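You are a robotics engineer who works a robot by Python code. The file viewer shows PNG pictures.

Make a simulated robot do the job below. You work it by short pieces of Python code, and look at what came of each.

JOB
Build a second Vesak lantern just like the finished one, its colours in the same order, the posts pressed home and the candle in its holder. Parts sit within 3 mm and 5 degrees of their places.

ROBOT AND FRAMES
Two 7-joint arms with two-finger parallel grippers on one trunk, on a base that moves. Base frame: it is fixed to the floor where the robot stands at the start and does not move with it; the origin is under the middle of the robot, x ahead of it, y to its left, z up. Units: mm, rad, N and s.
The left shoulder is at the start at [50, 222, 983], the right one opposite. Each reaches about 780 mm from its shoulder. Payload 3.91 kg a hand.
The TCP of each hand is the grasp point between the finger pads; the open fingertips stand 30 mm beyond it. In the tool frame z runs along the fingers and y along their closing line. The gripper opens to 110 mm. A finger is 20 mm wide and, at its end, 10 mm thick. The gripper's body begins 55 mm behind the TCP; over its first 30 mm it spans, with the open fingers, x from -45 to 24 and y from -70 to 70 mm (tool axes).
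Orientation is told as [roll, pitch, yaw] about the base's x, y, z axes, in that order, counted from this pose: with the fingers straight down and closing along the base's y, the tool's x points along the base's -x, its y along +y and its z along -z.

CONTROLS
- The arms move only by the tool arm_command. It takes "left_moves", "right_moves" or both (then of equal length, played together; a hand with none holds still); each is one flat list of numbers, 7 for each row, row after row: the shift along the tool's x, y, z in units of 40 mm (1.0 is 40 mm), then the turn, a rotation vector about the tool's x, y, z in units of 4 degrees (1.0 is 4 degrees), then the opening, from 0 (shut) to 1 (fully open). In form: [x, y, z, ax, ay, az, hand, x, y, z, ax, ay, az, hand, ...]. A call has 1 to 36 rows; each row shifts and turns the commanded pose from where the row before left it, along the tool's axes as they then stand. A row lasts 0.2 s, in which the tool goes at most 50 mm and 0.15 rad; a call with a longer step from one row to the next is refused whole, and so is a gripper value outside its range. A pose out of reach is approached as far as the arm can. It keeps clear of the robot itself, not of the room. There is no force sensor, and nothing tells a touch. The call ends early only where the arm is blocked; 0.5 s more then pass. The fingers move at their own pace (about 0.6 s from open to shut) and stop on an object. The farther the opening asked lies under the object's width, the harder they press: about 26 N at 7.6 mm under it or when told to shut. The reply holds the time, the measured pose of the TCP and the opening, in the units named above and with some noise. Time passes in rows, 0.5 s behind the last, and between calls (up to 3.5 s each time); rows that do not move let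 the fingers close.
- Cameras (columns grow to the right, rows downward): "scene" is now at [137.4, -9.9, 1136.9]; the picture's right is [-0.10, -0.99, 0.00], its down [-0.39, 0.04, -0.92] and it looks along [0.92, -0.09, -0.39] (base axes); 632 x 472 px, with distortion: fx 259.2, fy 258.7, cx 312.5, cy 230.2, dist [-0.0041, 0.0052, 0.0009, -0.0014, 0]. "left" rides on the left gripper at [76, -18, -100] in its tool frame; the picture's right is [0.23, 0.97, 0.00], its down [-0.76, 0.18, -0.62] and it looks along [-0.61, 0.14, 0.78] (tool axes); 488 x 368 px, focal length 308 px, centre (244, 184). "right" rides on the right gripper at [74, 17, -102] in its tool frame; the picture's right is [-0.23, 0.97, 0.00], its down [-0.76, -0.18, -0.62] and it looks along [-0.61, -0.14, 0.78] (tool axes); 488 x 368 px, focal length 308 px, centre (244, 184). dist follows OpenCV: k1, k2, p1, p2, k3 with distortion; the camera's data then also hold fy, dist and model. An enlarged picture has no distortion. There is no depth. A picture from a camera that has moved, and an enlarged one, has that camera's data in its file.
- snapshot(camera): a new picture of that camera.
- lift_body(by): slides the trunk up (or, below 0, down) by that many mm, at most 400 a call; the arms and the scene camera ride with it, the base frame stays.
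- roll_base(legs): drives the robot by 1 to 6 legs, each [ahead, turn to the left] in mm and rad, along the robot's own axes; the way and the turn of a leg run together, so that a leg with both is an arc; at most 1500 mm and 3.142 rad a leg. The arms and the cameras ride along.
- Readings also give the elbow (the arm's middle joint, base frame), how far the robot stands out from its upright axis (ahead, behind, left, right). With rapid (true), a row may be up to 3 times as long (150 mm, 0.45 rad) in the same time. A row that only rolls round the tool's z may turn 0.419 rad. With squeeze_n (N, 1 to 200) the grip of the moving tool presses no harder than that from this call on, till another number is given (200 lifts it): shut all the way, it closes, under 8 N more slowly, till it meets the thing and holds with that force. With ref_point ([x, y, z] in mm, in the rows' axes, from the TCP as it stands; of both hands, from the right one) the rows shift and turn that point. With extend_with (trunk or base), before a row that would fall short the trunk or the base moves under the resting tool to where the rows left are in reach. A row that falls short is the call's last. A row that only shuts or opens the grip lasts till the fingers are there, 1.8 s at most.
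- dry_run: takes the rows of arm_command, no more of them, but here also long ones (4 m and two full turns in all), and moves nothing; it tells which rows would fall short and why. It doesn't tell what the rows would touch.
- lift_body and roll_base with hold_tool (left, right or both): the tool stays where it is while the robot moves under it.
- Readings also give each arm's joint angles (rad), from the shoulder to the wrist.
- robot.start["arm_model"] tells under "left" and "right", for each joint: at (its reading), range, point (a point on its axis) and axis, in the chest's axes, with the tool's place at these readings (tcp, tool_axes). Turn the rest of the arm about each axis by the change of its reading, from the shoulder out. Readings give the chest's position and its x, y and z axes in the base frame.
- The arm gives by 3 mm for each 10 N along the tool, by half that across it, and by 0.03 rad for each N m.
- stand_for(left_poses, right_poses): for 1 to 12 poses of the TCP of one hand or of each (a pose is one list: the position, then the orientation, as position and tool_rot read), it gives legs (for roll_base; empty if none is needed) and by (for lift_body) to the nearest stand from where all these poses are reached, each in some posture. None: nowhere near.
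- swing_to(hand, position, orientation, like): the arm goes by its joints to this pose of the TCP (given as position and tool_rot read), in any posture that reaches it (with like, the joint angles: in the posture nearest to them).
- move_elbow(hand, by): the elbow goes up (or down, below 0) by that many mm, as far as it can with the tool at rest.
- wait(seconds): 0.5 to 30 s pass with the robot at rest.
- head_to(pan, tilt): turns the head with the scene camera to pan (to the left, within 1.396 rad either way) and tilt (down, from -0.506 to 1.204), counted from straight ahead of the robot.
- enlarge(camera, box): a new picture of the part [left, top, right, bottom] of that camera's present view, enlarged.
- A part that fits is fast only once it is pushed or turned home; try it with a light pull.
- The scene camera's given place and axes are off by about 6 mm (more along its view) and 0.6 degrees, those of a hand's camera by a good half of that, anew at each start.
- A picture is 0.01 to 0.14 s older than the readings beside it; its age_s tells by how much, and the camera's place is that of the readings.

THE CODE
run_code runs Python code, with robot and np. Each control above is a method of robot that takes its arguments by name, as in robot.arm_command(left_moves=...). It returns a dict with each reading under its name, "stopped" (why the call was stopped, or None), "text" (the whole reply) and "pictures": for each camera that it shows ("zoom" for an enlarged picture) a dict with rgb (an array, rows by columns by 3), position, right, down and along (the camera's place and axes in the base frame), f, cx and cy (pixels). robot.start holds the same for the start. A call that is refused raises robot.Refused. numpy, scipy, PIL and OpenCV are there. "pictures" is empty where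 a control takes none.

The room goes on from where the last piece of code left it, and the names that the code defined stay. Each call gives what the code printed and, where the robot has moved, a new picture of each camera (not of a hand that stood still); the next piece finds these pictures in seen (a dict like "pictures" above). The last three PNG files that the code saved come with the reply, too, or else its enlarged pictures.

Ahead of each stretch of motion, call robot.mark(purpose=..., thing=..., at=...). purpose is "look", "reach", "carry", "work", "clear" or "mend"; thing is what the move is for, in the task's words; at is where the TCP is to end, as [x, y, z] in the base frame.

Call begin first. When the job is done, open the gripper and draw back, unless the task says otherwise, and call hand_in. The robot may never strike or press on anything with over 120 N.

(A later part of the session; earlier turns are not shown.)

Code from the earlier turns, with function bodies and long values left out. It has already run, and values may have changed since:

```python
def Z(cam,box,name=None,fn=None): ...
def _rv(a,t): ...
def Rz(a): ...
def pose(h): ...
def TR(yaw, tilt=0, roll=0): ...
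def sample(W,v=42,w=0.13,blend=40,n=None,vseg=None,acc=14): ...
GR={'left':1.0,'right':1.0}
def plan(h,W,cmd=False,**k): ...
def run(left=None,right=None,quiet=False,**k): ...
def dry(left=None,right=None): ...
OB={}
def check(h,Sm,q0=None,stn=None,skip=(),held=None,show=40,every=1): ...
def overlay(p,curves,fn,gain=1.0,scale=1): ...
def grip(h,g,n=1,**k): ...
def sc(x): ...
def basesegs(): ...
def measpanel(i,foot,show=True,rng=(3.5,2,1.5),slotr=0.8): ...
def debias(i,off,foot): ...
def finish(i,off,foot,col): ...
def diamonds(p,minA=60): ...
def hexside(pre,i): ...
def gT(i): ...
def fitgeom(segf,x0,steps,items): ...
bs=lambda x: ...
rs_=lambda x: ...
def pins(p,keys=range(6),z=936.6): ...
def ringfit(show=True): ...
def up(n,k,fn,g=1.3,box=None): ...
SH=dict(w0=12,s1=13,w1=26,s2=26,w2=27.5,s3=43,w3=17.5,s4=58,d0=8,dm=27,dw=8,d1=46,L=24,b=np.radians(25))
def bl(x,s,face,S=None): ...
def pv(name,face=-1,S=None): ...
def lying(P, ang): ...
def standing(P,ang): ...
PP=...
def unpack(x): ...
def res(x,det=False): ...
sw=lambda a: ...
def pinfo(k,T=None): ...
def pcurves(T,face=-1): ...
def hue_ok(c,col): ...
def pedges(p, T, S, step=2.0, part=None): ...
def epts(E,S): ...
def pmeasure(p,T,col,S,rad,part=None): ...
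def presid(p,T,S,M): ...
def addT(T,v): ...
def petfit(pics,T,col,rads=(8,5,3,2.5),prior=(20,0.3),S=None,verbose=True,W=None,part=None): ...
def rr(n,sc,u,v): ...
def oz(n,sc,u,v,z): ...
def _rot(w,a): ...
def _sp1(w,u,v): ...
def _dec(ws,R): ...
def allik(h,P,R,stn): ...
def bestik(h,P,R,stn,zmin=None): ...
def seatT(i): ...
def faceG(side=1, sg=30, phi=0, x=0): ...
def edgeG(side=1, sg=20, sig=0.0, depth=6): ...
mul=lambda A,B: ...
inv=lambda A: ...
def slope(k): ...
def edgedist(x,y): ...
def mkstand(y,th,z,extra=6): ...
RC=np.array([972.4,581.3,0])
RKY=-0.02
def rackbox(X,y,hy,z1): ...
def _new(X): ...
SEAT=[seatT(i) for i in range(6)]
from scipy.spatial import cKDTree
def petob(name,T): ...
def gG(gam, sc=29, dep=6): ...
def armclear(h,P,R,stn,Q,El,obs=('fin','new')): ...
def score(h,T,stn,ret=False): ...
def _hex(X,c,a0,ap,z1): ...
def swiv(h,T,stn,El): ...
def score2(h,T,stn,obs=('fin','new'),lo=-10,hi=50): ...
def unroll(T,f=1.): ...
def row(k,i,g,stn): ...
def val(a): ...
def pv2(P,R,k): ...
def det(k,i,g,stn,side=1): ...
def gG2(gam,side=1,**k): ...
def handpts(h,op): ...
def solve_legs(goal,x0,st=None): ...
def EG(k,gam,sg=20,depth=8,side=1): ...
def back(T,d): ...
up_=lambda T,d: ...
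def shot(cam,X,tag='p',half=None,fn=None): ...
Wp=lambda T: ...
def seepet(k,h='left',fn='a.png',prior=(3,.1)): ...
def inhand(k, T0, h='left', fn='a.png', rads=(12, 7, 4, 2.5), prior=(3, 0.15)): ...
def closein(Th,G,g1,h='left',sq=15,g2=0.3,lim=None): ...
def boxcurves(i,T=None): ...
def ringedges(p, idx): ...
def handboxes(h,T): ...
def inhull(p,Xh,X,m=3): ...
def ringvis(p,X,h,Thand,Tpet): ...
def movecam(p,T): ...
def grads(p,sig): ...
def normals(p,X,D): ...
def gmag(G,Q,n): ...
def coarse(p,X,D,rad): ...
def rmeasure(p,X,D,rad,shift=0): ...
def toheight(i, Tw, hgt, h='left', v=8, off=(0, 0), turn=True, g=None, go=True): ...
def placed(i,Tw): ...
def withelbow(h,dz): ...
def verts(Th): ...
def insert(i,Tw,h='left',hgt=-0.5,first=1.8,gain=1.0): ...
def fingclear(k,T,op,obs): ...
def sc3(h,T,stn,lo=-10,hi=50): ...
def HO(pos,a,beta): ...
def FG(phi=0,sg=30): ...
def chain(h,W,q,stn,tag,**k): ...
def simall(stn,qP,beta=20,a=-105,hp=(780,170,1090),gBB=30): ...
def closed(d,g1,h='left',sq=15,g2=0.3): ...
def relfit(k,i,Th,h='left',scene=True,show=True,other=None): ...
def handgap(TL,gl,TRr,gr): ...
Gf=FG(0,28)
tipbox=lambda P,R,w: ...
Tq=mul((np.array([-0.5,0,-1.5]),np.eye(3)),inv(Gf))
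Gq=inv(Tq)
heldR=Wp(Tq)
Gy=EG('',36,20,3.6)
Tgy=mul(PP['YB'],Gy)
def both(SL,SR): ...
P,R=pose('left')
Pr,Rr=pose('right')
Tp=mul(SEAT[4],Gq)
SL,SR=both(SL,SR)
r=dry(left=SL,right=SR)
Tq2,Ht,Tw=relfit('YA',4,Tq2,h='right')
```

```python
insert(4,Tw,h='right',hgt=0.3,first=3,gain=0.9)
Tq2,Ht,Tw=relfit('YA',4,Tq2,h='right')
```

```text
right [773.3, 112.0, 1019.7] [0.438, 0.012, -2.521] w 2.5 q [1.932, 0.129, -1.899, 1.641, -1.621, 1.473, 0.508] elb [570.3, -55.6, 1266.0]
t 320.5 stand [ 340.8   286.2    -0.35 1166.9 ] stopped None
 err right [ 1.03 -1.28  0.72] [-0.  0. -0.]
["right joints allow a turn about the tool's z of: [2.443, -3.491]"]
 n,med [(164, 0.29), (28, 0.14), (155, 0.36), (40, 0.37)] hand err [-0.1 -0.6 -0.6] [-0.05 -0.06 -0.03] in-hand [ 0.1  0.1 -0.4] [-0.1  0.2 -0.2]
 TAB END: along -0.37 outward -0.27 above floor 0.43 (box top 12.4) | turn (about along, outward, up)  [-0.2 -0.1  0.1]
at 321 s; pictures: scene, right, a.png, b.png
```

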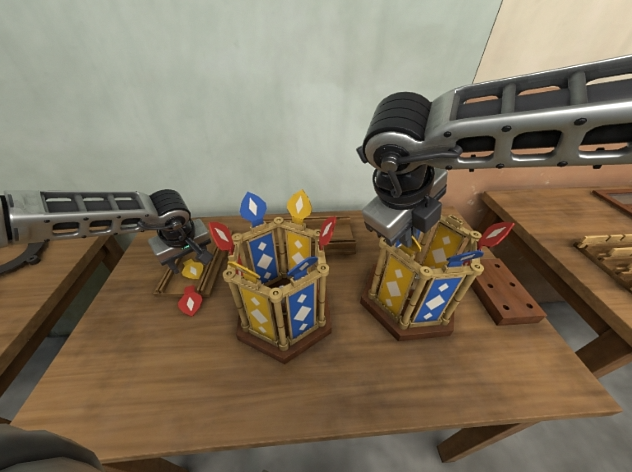

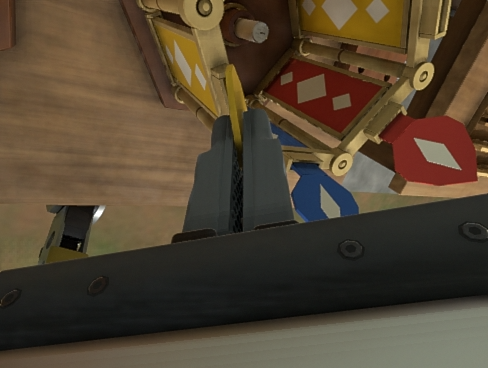

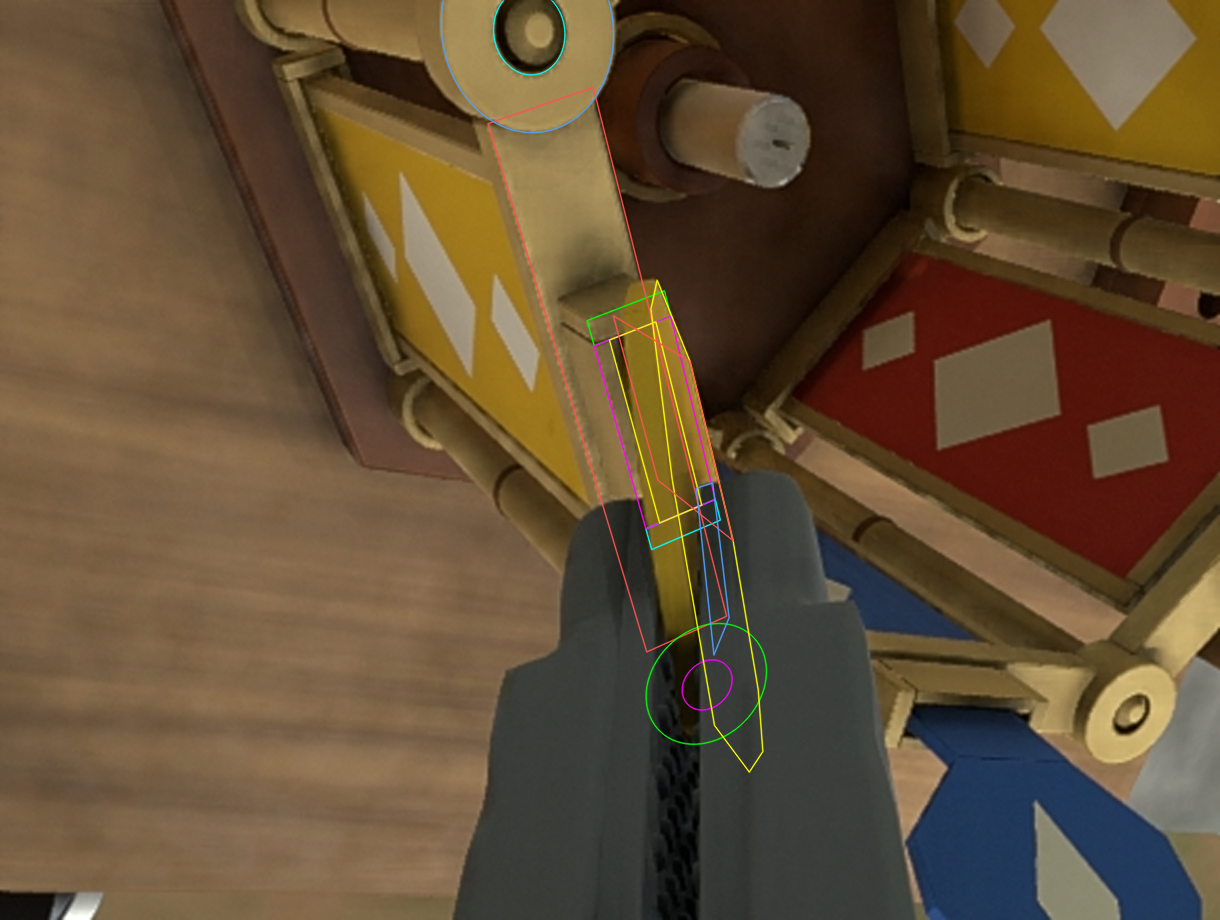

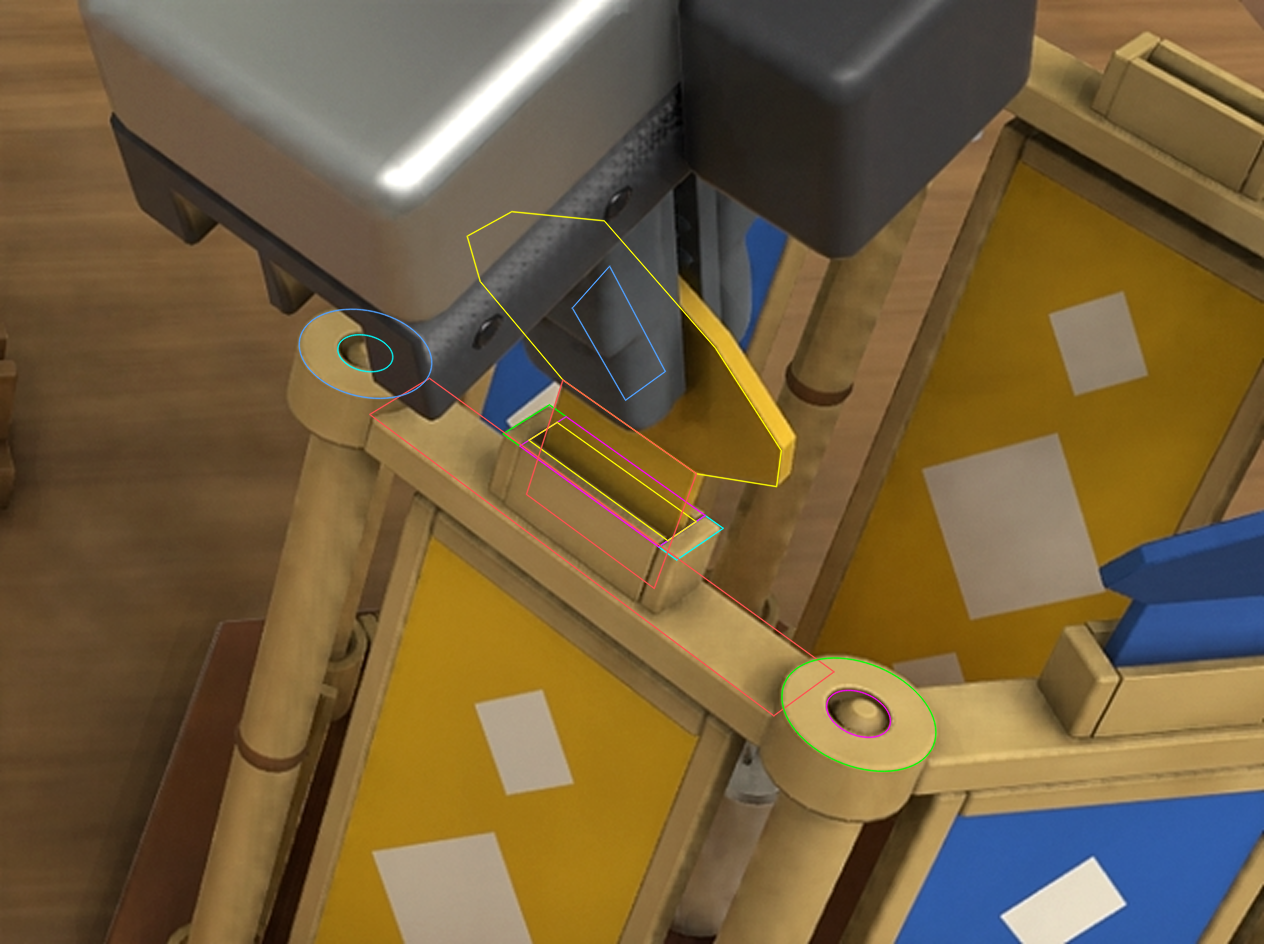

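```python
Tb,p=seepet('YB');pinfo('YB',Tb);pinfo('YB')
dT=mul(Tb,inv(PP['YB']))
def railcurves(T):
    out=[]
    for y0,y1 in((-57.7,-42.3),(42.3,57.7)):
        X=np.array([[-120.5,y0,0],[120.5,y0,0],[120.5,y1,0],[-120.5,y1,0]])@Rz(RKY).T+RC+[0,0,766.7];out.append(X+T)
    X=np.array([[-120.5,-42.3,0],[120.5,-42.3,0],[120.5,42.3,0],[-120.5,42.3,0]])@Rz(RKY).T+RC+[0,0,752.7]
    return out+[X+T]
off=(Tb[0]+Tb[1]@bl(0,22,0))-(PP['YB'][0]+PP['YB'][1]@bl(0,22,0));print(off)
p2=shot('left',Wp(Tb),'w',half=110);overlay(p2,railcurves(off)+pcurves(Tb),'b.png',1.6,2.5)
```

```text
fit [(121, 0.19)] moved [-0.1 -0.  -0.2] [ 0.5 -0.1 -0.2] sd [0.09 0.09 0.13] [0.17 0.13 0.05]
YB [940.4 591.3 761.6] tabdir 38.6 tab rise -17.0 roll 0.1 | under: tip [895.7 555.7 752.1] 2+- 756.6 756.5 tab end 752.9 752.8
YB [940.6 591.3 761.8] tabdir 38.7 tab rise -17.4 roll -0.2 | under: tip [895.9 555.4 752.7] 2+- 756.8 757.0 tab end 752.9 753.0
[-0.19  0.06 -0.39]
at 321 s; pictures: a.png, b.png
```

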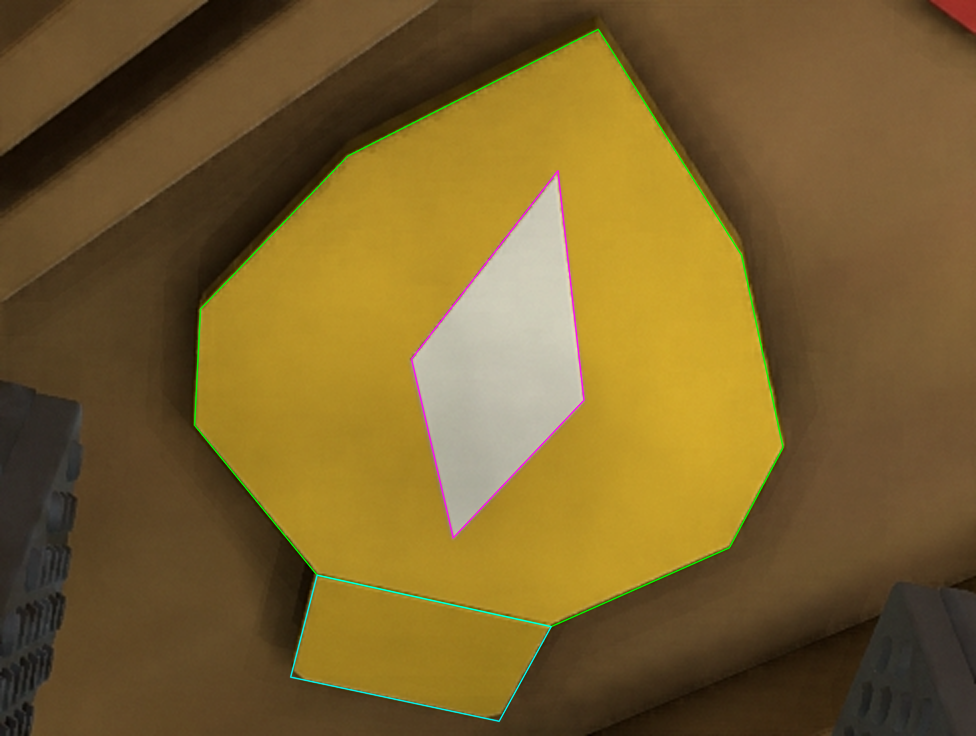

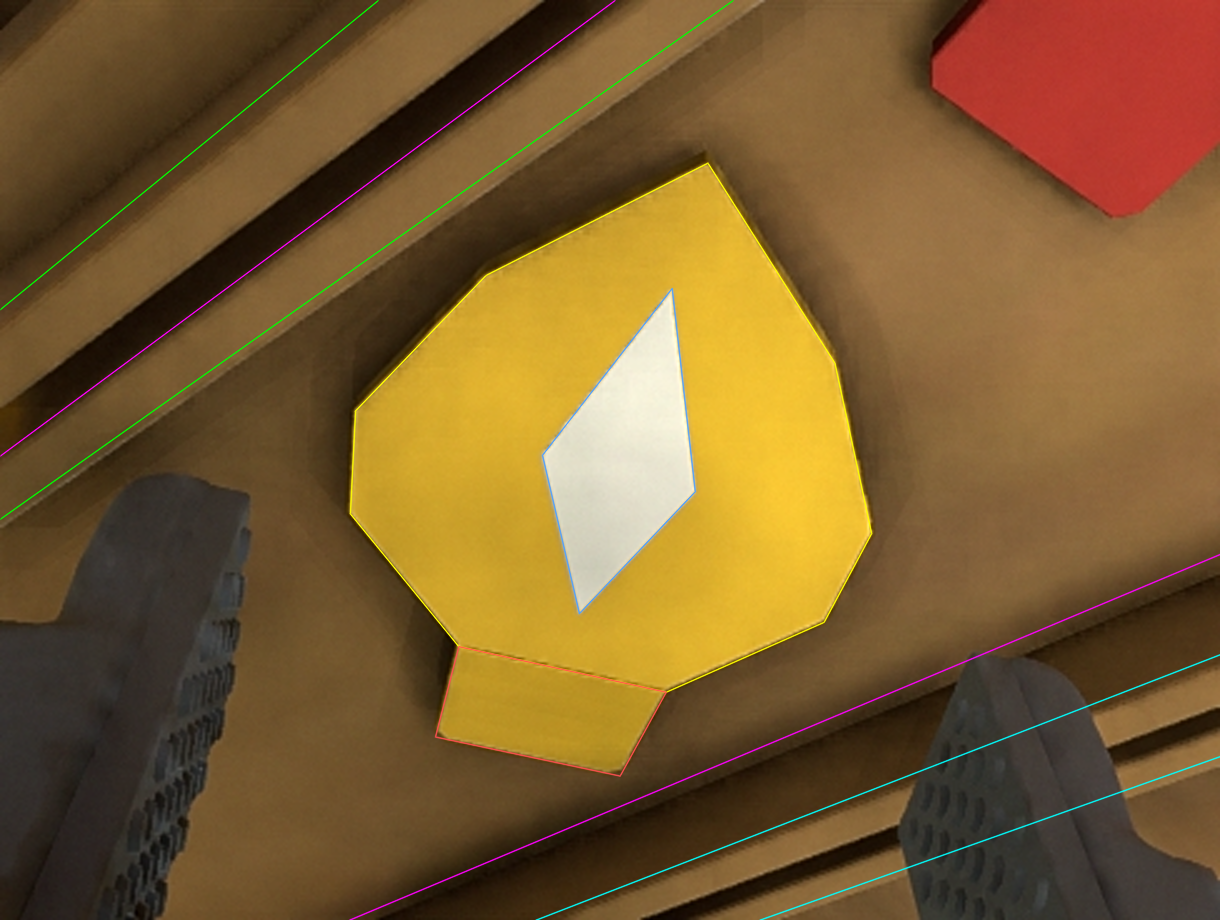

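```python
def EGt(gam,sg,dep,turn):
    P,R=EG('',gam,sg,dep);nb=np.array([0,np.cos(SH['b']),-np.sin(SH['b'])]);c=bl(0,26,0);Rr=_rv(nb,np.radians(turn));return c+Rr@(P-c),Rr@R
for gam,sg,dep,turn in((36,20,3.2,0),(36,18.5,3.2,5),(36,18.5,3.2,-5),(34,18.5,3.2,-5),(34,19.5,3.0,-5),(34,19.5,3.0,-7)):
    G=EGt(gam,sg,dep,turn);T=mul(Tb,G);X=handpts('left',.55)['fing']@T[1].T+T[0]-off;Th_=inv(G)
    print(gam,sg,dep,turn,'floor',round(X[:,2].min()-752.7,1),'rails',round(float(rackbox(X,-49,7.7,766.7).min()),1),round(float(rackbox(X,50,7.7,766.7).min()),1),[(Th_[1]@pv(a,0)+Th_[0]).round(1).tolist() for a in('1+','2+','1-','2-')])
```

```text
36 20 3.2 0 floor 0.2 rails -0.9 8.0 [[-5.9, 26.0, 27.9], [5.9, 27.0, 25.7], [-5.9, -26.0, 27.9], [5.9, -27.0, 25.7]]
36 18.5 3.2 5 floor -0.1 rails -1.7 6.1 [[-2.1, 26.9, 27.2], [9.7, 26.9, 24.9], [-6.6, -24.9, 28.1], [5.1, -26.9, 25.8]]
36 18.5 3.2 -5 floor 0.0 rails 2.2 8.2 [[-6.6, 24.9, 28.1], [5.1, 26.9, 25.8], [-2.1, -26.9, 27.2], [9.7, -26.9, 24.9]]
34 18.5 3.2 -5 floor 0.3 rails 2.3 8.2 [[-6.6, 24.9, 27.9], [5.1, 26.9, 26.0], [-2.2, -26.9, 27.1], [9.7, -26.9, 25.3]]
34 19.5 3.0 -5 floor 0.4 rails 1.6 8.9 [[-7.6, 24.9, 28.2], [4.1, 26.9, 26.4], [-3.1, -26.9, 27.5], [8.7, -26.9, 25.6]]
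34 19.5 3.0 -7 floor 0.2 rails 2.4 9.5 [[-8.5, 24.3, 28.3], [3.2, 26.8, 26.5], [-2.2, -27.3, 27.4], [9.7, -26.8, 25.5]]
at 321 s; pictures: none, as the robot has not moved
```

```python
placed(4,mul(SEAT[4],(np.array([0,1.3,0]),_rv([1,0,0],-0.06))));OB.pop('YB')
Gy=EGt(34,19,3.0,-5);Tgy=mul(Tb,Gy)
Pr,Rr=pose('right');Hn=HO((775,165,1095),-105,22);Wt=(np.array([650,-35,1165.]),mul(Hn,FG(-20,28))[1])
SR=plan('right',[(*back((Pr,Rr),50),.2,20),(np.array([715,85,1135.]),TR(-1.9,0.1,0.45),.25,60),(*Wt,.25)],g0=.2,vseg=[22])
SL=plan('left',[(*up_(Tgy,22),.55,10),(*up_(Tgy,9),.55)],v=10)
SL,SR=both(SL,SR);check('left',SL);check('right',SR);r=dry(left=SL,right=SR)
if r['text'].startswith('every'):
    robot.mark(purpose='clear',thing='yellow petal',at=[650,-35,1165]);grip('right',.2)
    robot.mark(purpose='reach',thing='yellow petal',at=[float(a) for a in Tgy[0].round()])
    run(left=SL,right=SR)
    Th,p=inhand('YB',mul(inv(up_(Tgy,9)),Tb));P,R=pose('left');Tt=mul(mul((P,R),Th),Gy);print('to go (world)',(Tt[0]-P).round(1),'tool',(R.T@(Tt[0]-P)).round(1))
```

```text
rows 25 unreach [] q end [ 1.19  1.17 -1.71  1.48 -2.02  1.06 -1.52] elbow [ 672.1   685.11 1114.68]
  near: [((4.5), 'fing', 'petrack', 4), ((21.1), 'fing', 'table', 25), ((28.2), 'cam', 'fin', 0), ((31.1), 'fing', 'RB', 25)]
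rows 25 unreach [] q end [ 1.68  0.94 -1.33  1.51 -0.63  1.76 -2.56] elbow [ 409.63 -220.01 1191.7 ]
  near: [((4.9), 'fing', 'p4', 2), ((34.7), 'fing', 'new', 0)]
every row is in reach
right width 22.6 stopped None
left [918.4, 575.9, 793.1] [-0.007, -0.301, 0.765] w 61.0 q [1.189, 1.185, -1.702, 1.499, -2.037, 1.066, -1.506] elb [672.5, 684.3, 1115.1]
right [650.3, -33.9, 1162.7] [0.854, 0.238, -0.002] w 26.5 q [1.662, 0.942, -1.299, 1.515, -0.634, 1.766, -2.539] elb [411.7, -218.7, 1185.9]
t 326.4 stand [ 342.5   285.7    -0.35 1164.4 ] stopped None
 err left [-1.    1.07 -0.69] [ 0.34 -0.06  0.21]
 err right [ 0.3  1.1 -2.3] [ 0.15  0.15 -0.06]
["left joints allow a turn about the tool's z of: [1.571, -4.538]", "right joints allow a turn about the tool's z of: [6.109, -0.524]"]
 fit [(122, 0.38)] moved [ 0.7 -1.1 -0.9] [1.9 0.5 0.3] sd [0.05 0.03 0.1 ] [0.12 0.1  0.07]
to go (world) [-0.5 -0.5 -8.1] tool [3.  0.  7.6]
at 326 s; pictures: scene, right, left, a.png
```

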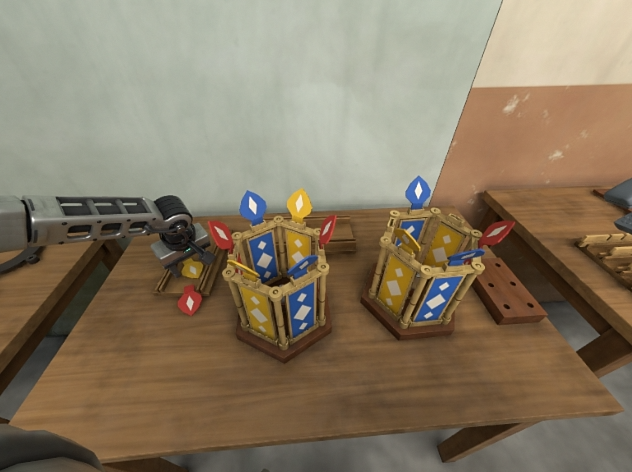

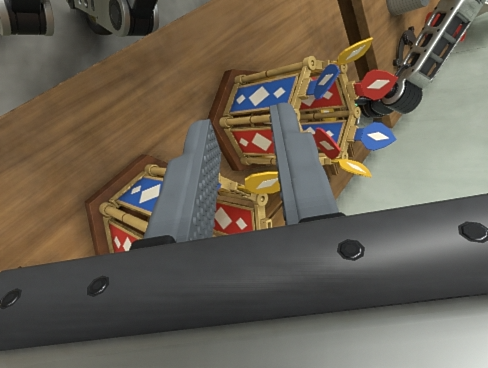

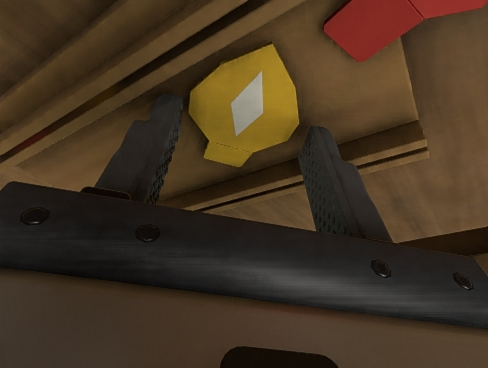

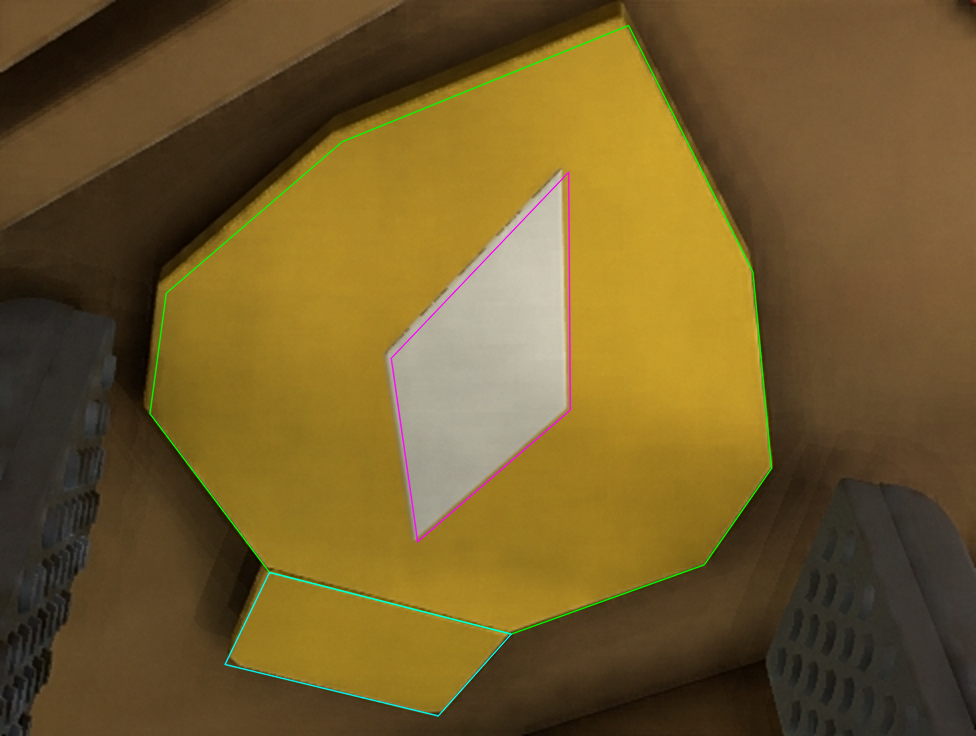

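```python
run(left=plan('left',[(P+[-0.2,-0.4,-8.2],R)],v=4))
Th,p=inhand('YB',inv(Gy),rads=(12,9,6,4,2.5),prior=(3,.02));verts(Th)
```

```text
left [918.2, 577.5, 785.5] [-0.007, -0.303, 0.765] w 61.0 q [1.175, 1.173, -1.705, 1.48, -2.04, 1.049, -1.503] elb [670.9, 683.7, 1108.4]
t 327.3 stand [ 342.4   285.6    -0.35 1164.5 ] stopped None
 err left [0.  2.  0.6] [ 0.08 -0.08  0.  ]
["left joints allow a turn about the tool's z of: [1.571, -4.538]"]
 fit [(115, 0.23)] moved [ 2.1 -1.5  0.2] [0.6 0.4 0.2] sd [0.07 0.03 0.11] [0.14 0.09 0.08]
contact vertices in tool [array([-5.1, 23.4, 28.6]), array([ 6.6, 25.5, 26.6]), array([ -0.4, -28.4,  27.3]), array([ 11.4, -28.3,  25.3])]
at 327 s; pictures: scene, left, a.png
```

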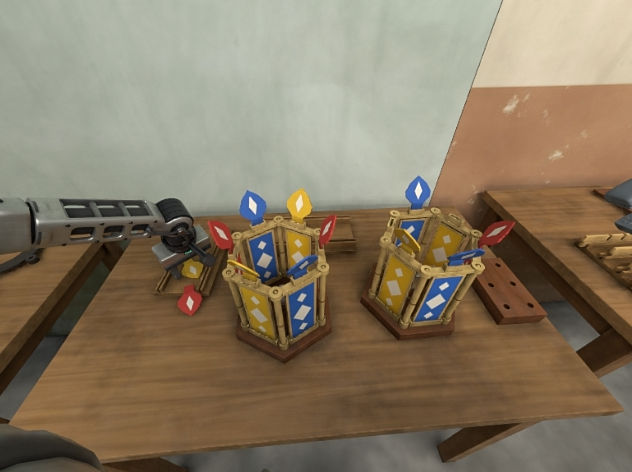

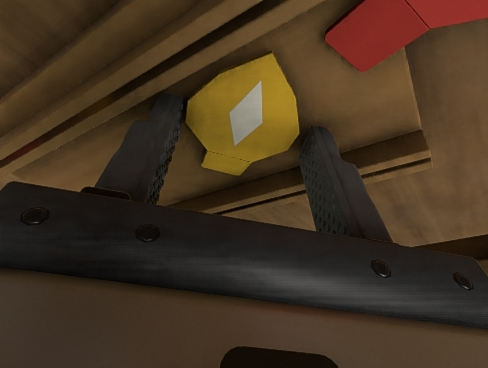

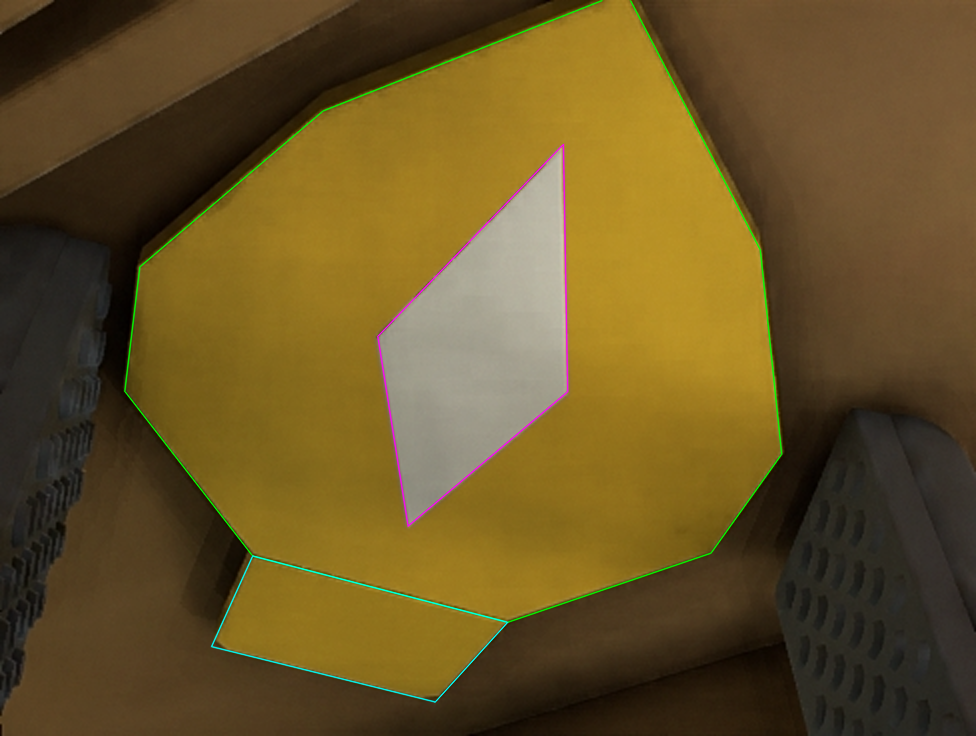

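```python
closed([1.8,-1.2,0.1],0.555)
Th,p=inhand('YB',inv(Gy),rads=(12,9,6,4,2.5),prior=(3,.04));verts(Th)
G=inv(Th);held=Wp(Th);Tp=mul(SEAT[1],G);P,R=pose('left')
S2=plan('left',[(P+[3,5,60],R,None,20),(np.array([945,590,1000.]),TR(0.9,0.1),None,80),(np.array([950,440,1115.]),TR(1.2,-0.2),None,100),(np.array([895,80,1125.]),TR(1.95,-0.7),None,130),(*up_(Tp,70),None,40),(*up_(Tp,23),None)],vseg=[20,None,None,None,None,22]);q=check('left',S2,held=held,skip=('table',))
check('left',sample([(*up_(Tp,23),.5),(*Tp,.56)]),q)
r=dry(left=S2+[(*Tp,GR['left'])])
```

```text
width 52.9 None
 fit [(116, 0.23)] moved [0.1 0.1 0.2] [-0.3  0.1  0.3] sd [0.06 0.03 0.1 ] [0.12 0.08 0.07]
contact vertices in tool [array([-7.2, 25. , 28.2]), array([ 4.5, 27.1, 26.3]), array([ -2.4, -26.8,  27.7]), array([  9.5, -26.7,  25.8])]
rows 27 unreach [] q end [ 1.47  0.13 -1.54  1.3  -2.34  0.78  0.94] elbow [ 750.4   391.92 1135.7 ]
  near: [((2.0), 'fing', 'petrack', 0), ((2.2), 'held', 'petrack', 0), ((10.6), 'held', 'new', 27), ((16.9), 'held', 'RB', 0), ((29.0), 'fing', 'RB', 0), ((29.7), 'cam', 'fin', 0), ((36.1), 'fing', 'p0', 27), ((36.2), 'fing', 'p2', 27), ((37.5), 'body', 'p3', 27)]
rows 3 unreach [] q end [ 1.43  0.13 -1.56  1.29 -2.39  0.75  0.96] elbow [ 748.67  391.37 1123.04]
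  near: [((14.3), 'fing', 'p0', 3), ((14.3), 'fing', 'p2', 3), ((21.9), 'fing', 'new', 3), ((25.3), 'body', 'p3', 3), ((28.6), 'wrist', 'p4', 3), ((32.4), 'body', 'p2', 3), ((33.0), 'fore', 'p4', 3), ((35.0), 'body', 'p0', 3), ((36.8), 'body', 'new', 3)]
every row is in reach
at 329 s; pictures: scene, left, a.png
```

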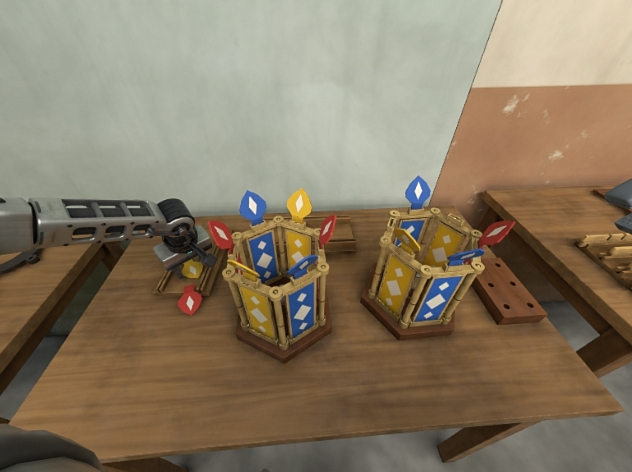

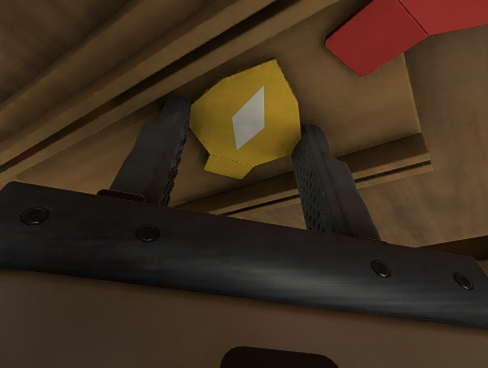

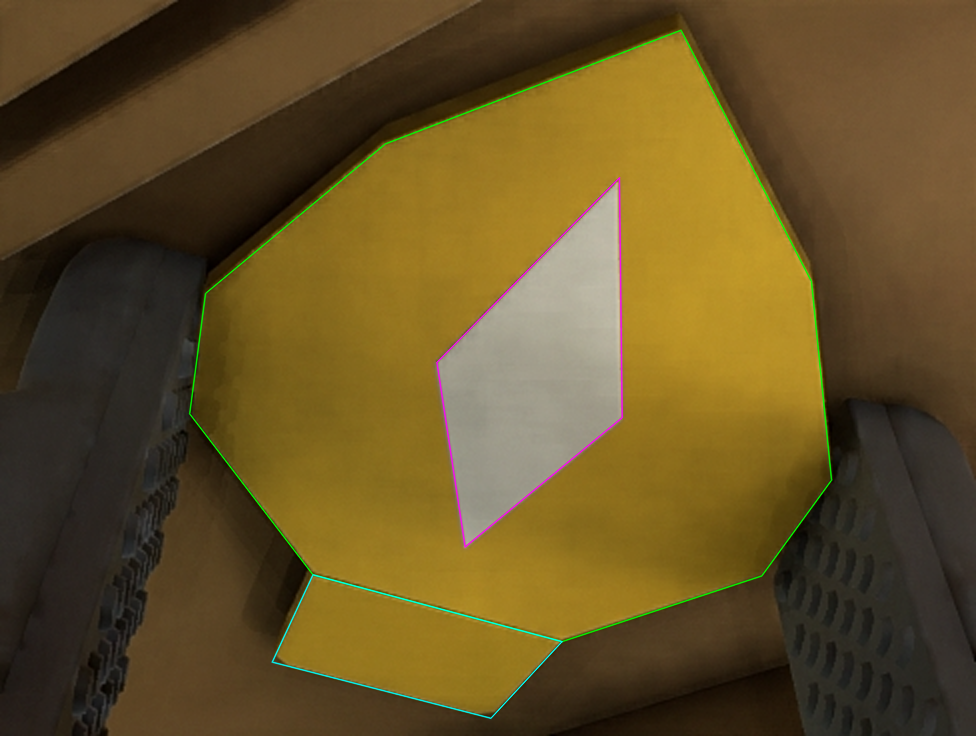

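```python
robot.mark(purpose='carry',thing='yellow petal',at=[float(a) for a in Tp[0].round()])
run(left=S2);Th3,Ht,Tw=relfit('YB',1,Th)
```

```text
left [868.5, -23.7, 1025.5] [0.144, 0.971, 2.344] w 52.8 q [1.47, 0.134, -1.539, 1.318, -2.346, 0.787, 0.949] elb [750.4, 395.0, 1136.5]
t 334.6 stand [ 342.1   285.6    -0.35 1165.5 ] stopped None
 err left [-3.35  0.99  0.91] [-0.12 -0.06 -0.  ]
["left joints allow a turn about the tool's z of: [5.236, -2.793]"]
 fit [(124, 0.2)] moved [-0.2  0.1  0.2] [ 0.2 -0.  -0.1] sd [0.05 0.03 0.09] [0.17 0.08 0.07]
 n,med [(157, 0.29), (124, 0.17), (275, 0.28), (31, 0.42)] hand err [ 1.2 -0.1  1. ] [-0.21  0.15 -0.1 ] in-hand [ 0.  -0.  -0.1] [-0.2 -0.   0.1]
 TAB END: along 1.60 outward -1.81 above floor 24.79 (box top 12.4) | turn (about along, outward, up)  [ 0.2 -0.3 -0.1]
at 335 s; pictures: scene, left, a.png, b.png
```

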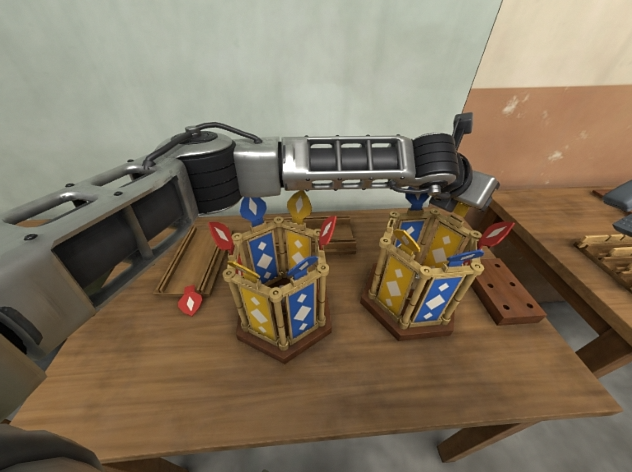

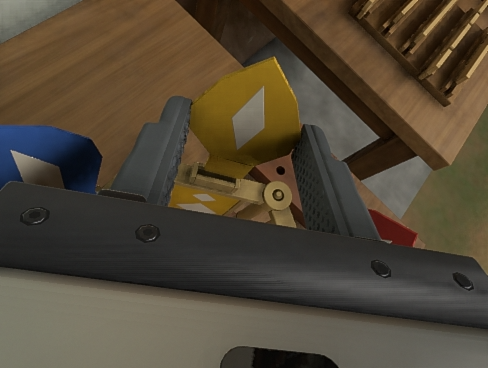

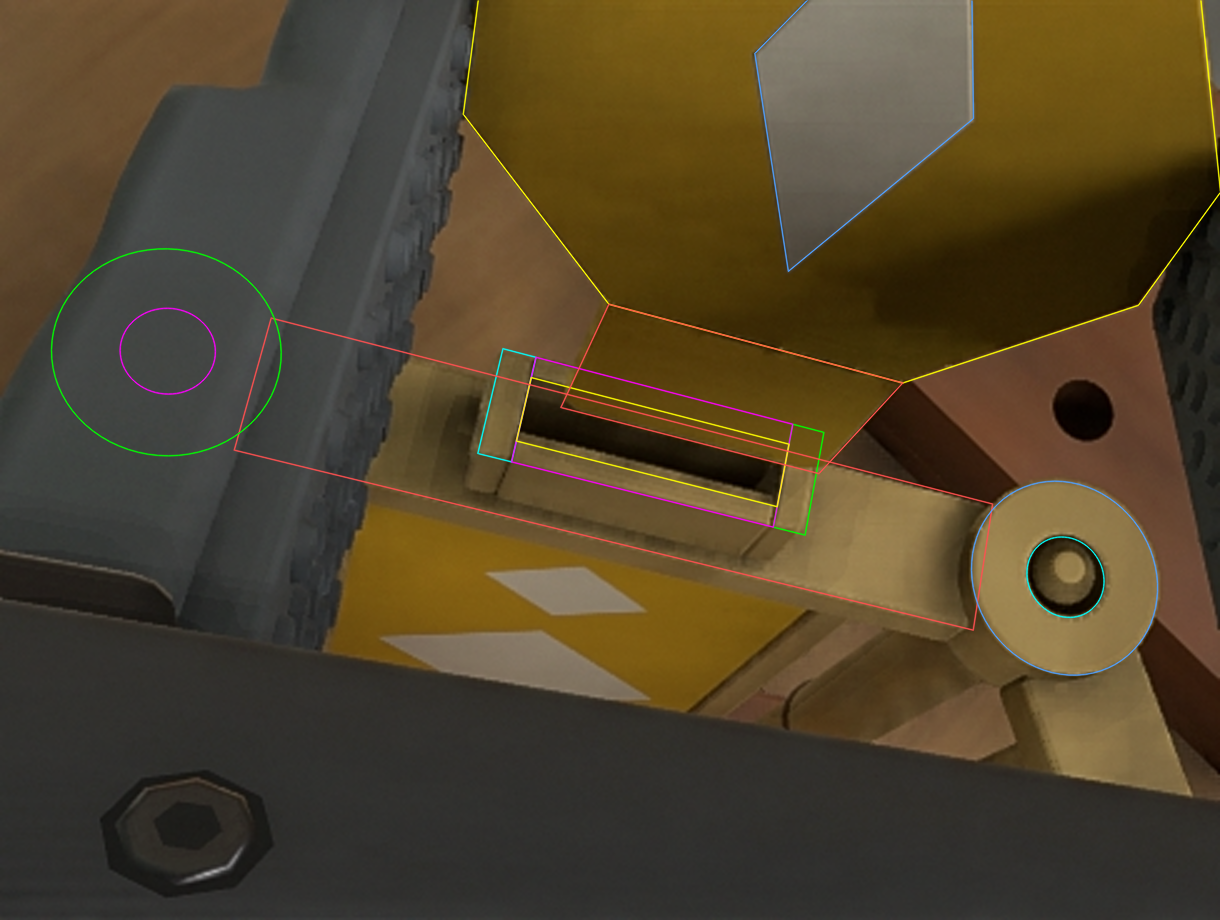

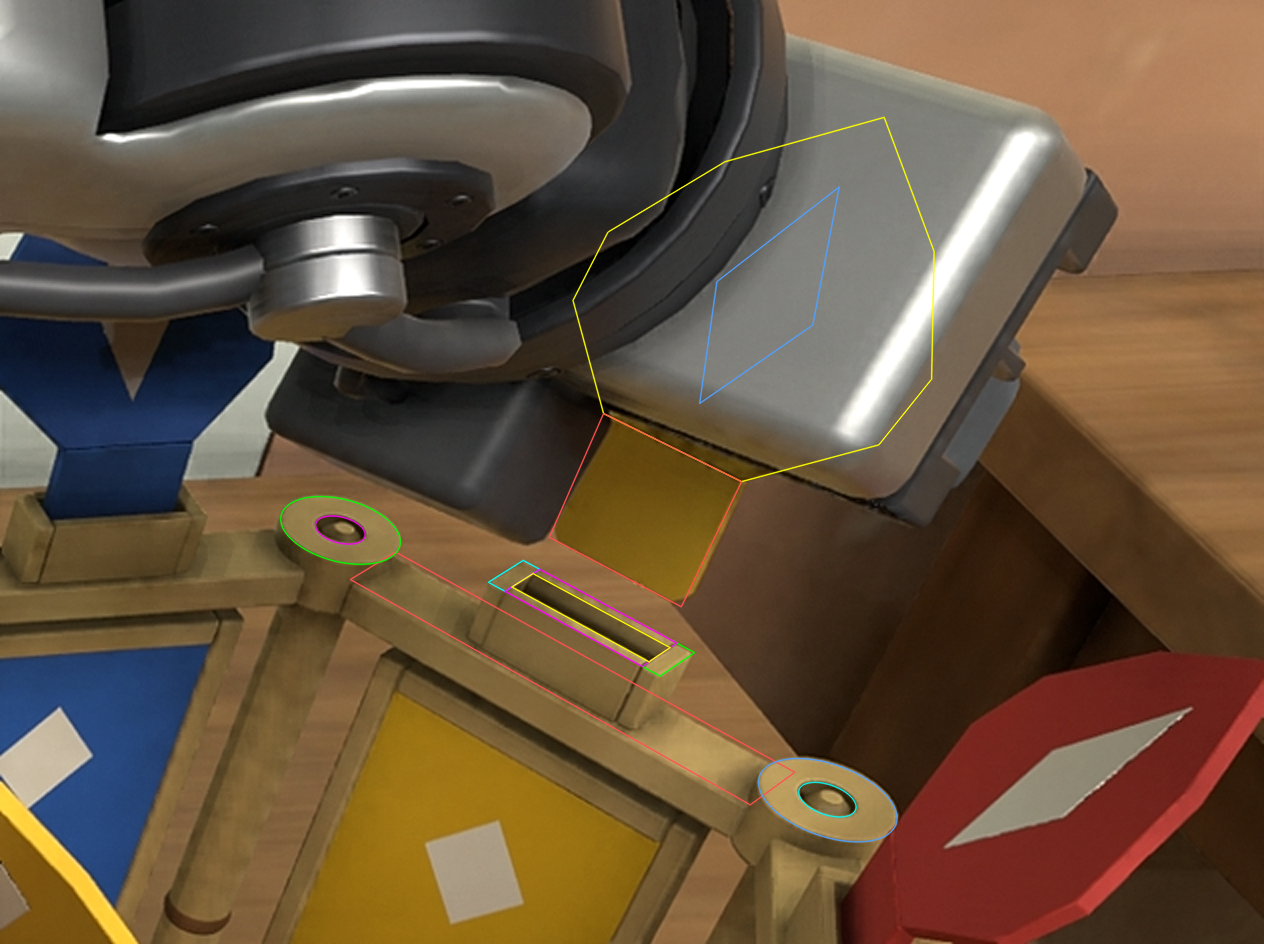

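```python
toheight(1,Tw,15.0,v=7,off=(0.2,-0.2))
Th3,Ht,Tw=relfit('YB',1,Th3)
Z('scene',[370,150,500,247],None,'c.png');
```

```text
left [871.0, -23.6, 1015.7] [0.132, 0.975, 2.333] w 52.8 q [1.45, 0.129, -1.546, 1.306, -2.377, 0.773, 0.958] elb [750.9, 392.8, 1129.0]
t 335.5 stand [ 342.1   285.5    -0.35 1165.5 ] stopped None
 err left [ 0.6   0.94 -0.05] [-0.21 -0.29 -0.17]
["left joints allow a turn about the tool's z of: [5.236, -2.793]"]
 fit [(125, 0.24)] moved [ 0.1  0.  -0. ] [ 0.1  0.3 -0.1] sd [0.06 0.03 0.1 ] [0.17 0.1  0.07]
 n,med [(133, 0.29), (125, 0.2), (184, 0.31), (25, 0.28)] hand err [ 1.1 -1.6  1.1] [-0.2   0.01 -0.02] in-hand [ 0.  -0.  -0.1] [-0.1 -0.   0.1]
 TAB END: along -0.09 outward 1.11 above floor 15.24 (box top 12.4) | turn (about along, outward, up)  [ 0.7  0.2 -0.1]
at 335 s; pictures: scene, left, a.png, b.png, c.png
```

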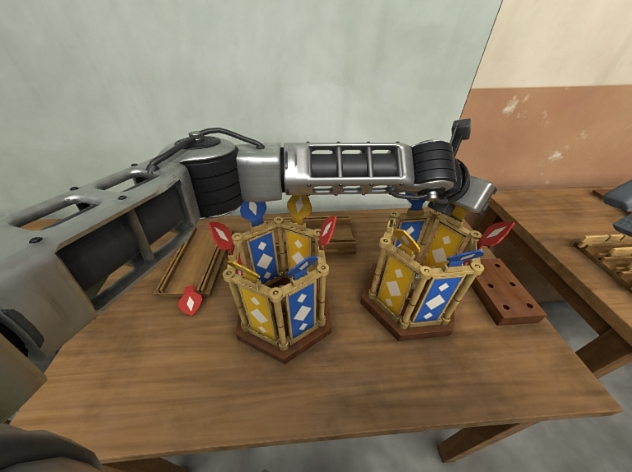

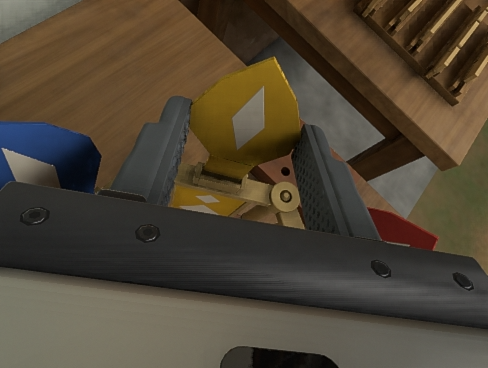

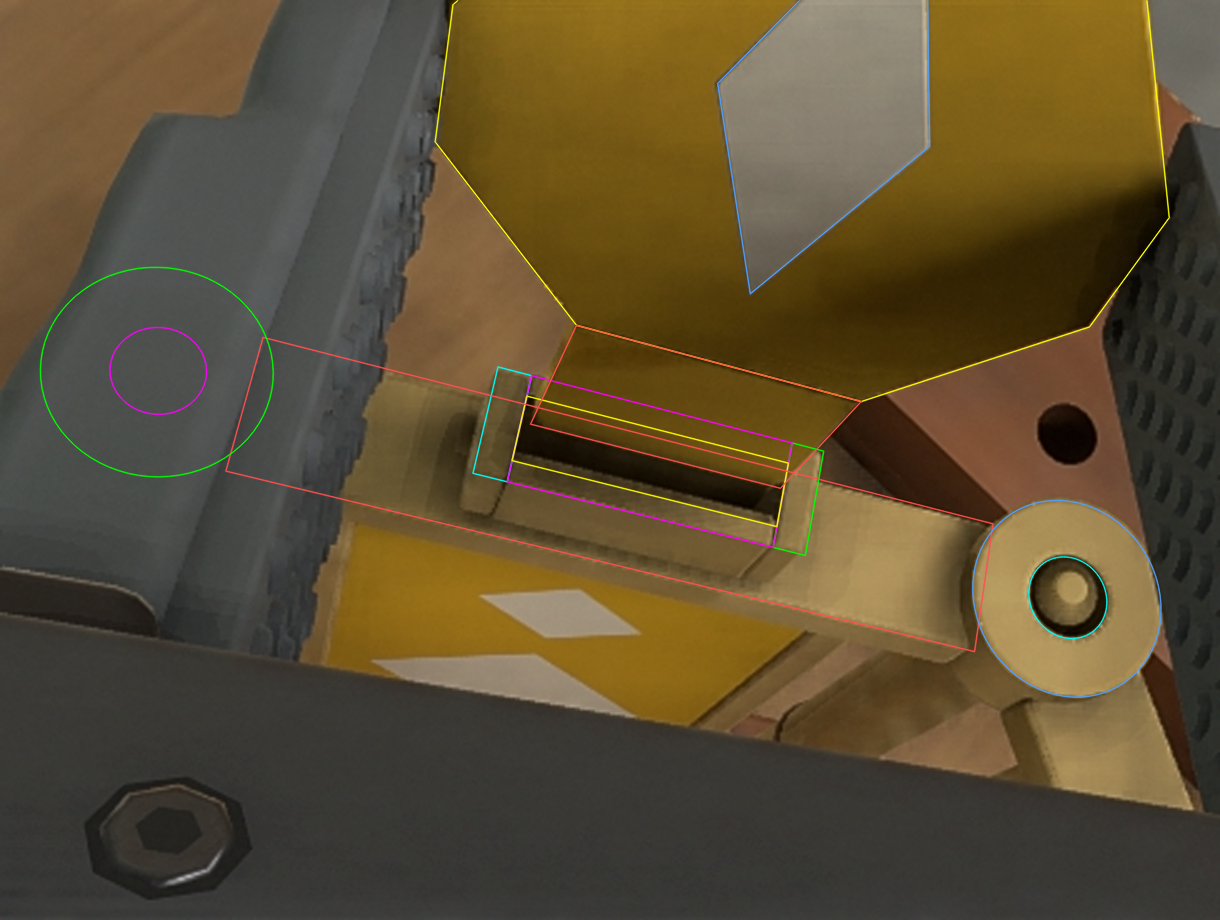

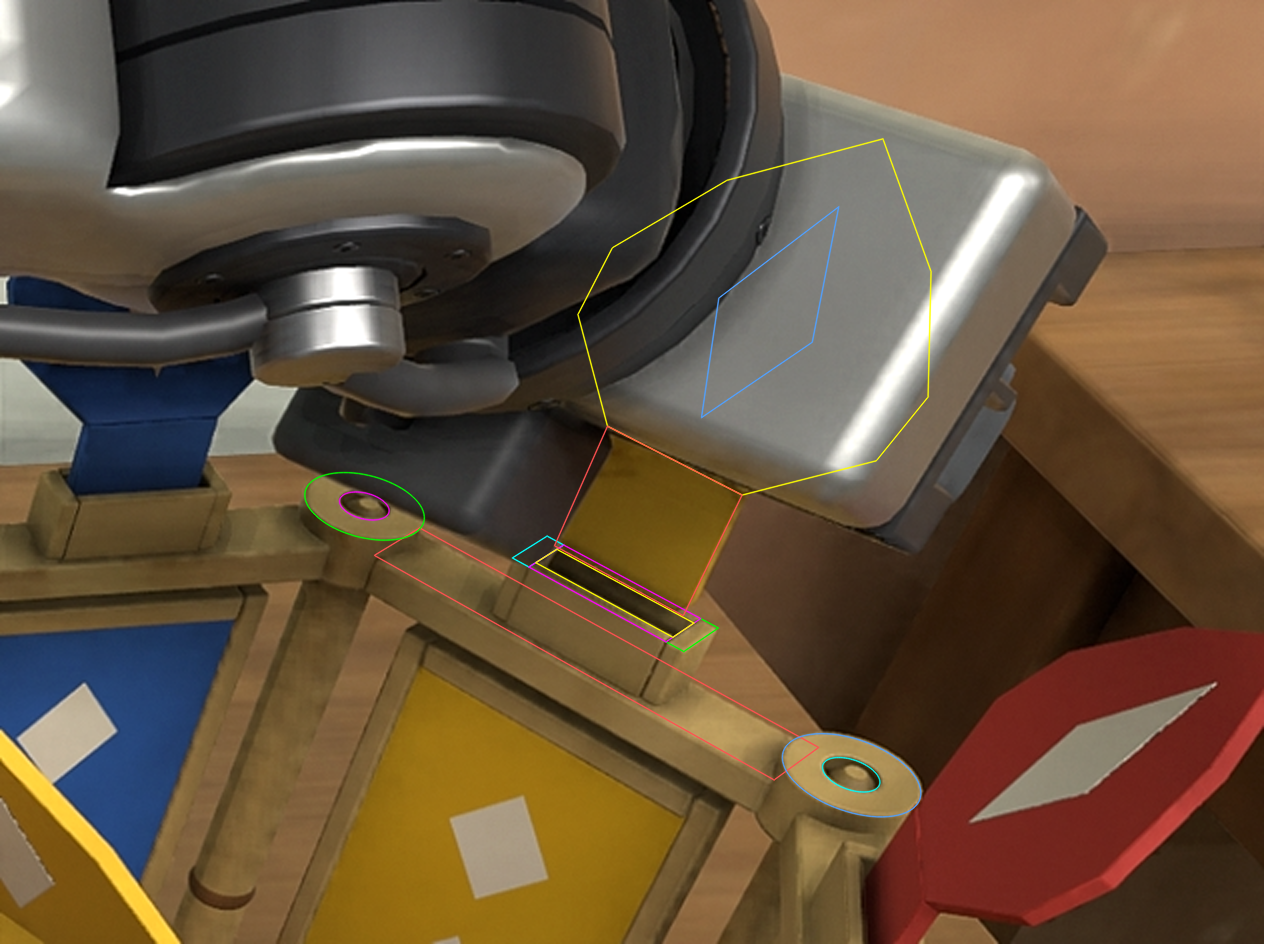

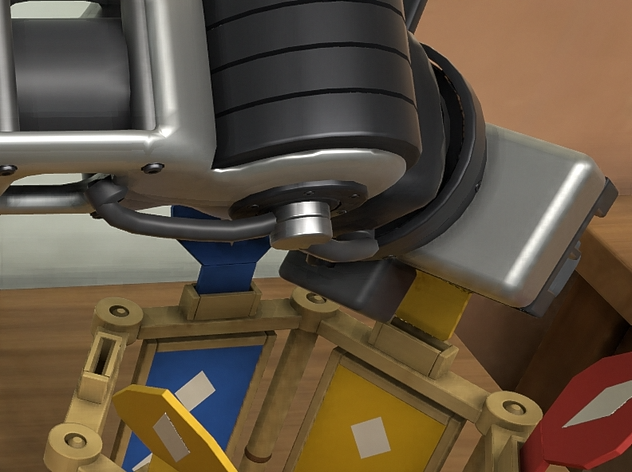

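```python
insert(1,Tw,hgt=0.0,first=2,gain=0.8)
Th3,Ht,Tw=relfit('YB',1,Th3)
```

```text
left [873.1, -23.4, 1001.0] [0.133, 0.976, 2.335] w 52.8 q [1.428, 0.129, -1.564, 1.293, -2.405, 0.747, 0.974] elb [746.0, 395.6, 1122.9]
t 336.6 stand [ 341.9   285.6    -0.35 1165.5 ] stopped None
 err left [ 2.67 -0.48  0.54] [-0.06 -0.02  0.07]
["left joints allow a turn about the tool's z of: [5.236, -2.793]"]
 fit [(107, 0.18)] moved [ 0.2  0.  -0.1] [-0.   0.6 -0.2] sd [0.09 0.03 0.1 ] [0.15 0.21 0.07]
 n,med [(75, 0.26), (108, 0.13), (34, 0.22), (4, 0.51)] hand err [-0.9 -0.1  2.2] [-0.01  0.03 -0.02] in-hand [-0.  0.  0.] [ 0.  -0.1  0. ]
 TAB END: along -1.19 outward -0.10 above floor 1.89 (box top 12.4) | turn (about along, outward, up)  [1.1 0.1 0.1]
at 337 s; pictures: scene, left, a.png, b.png
```

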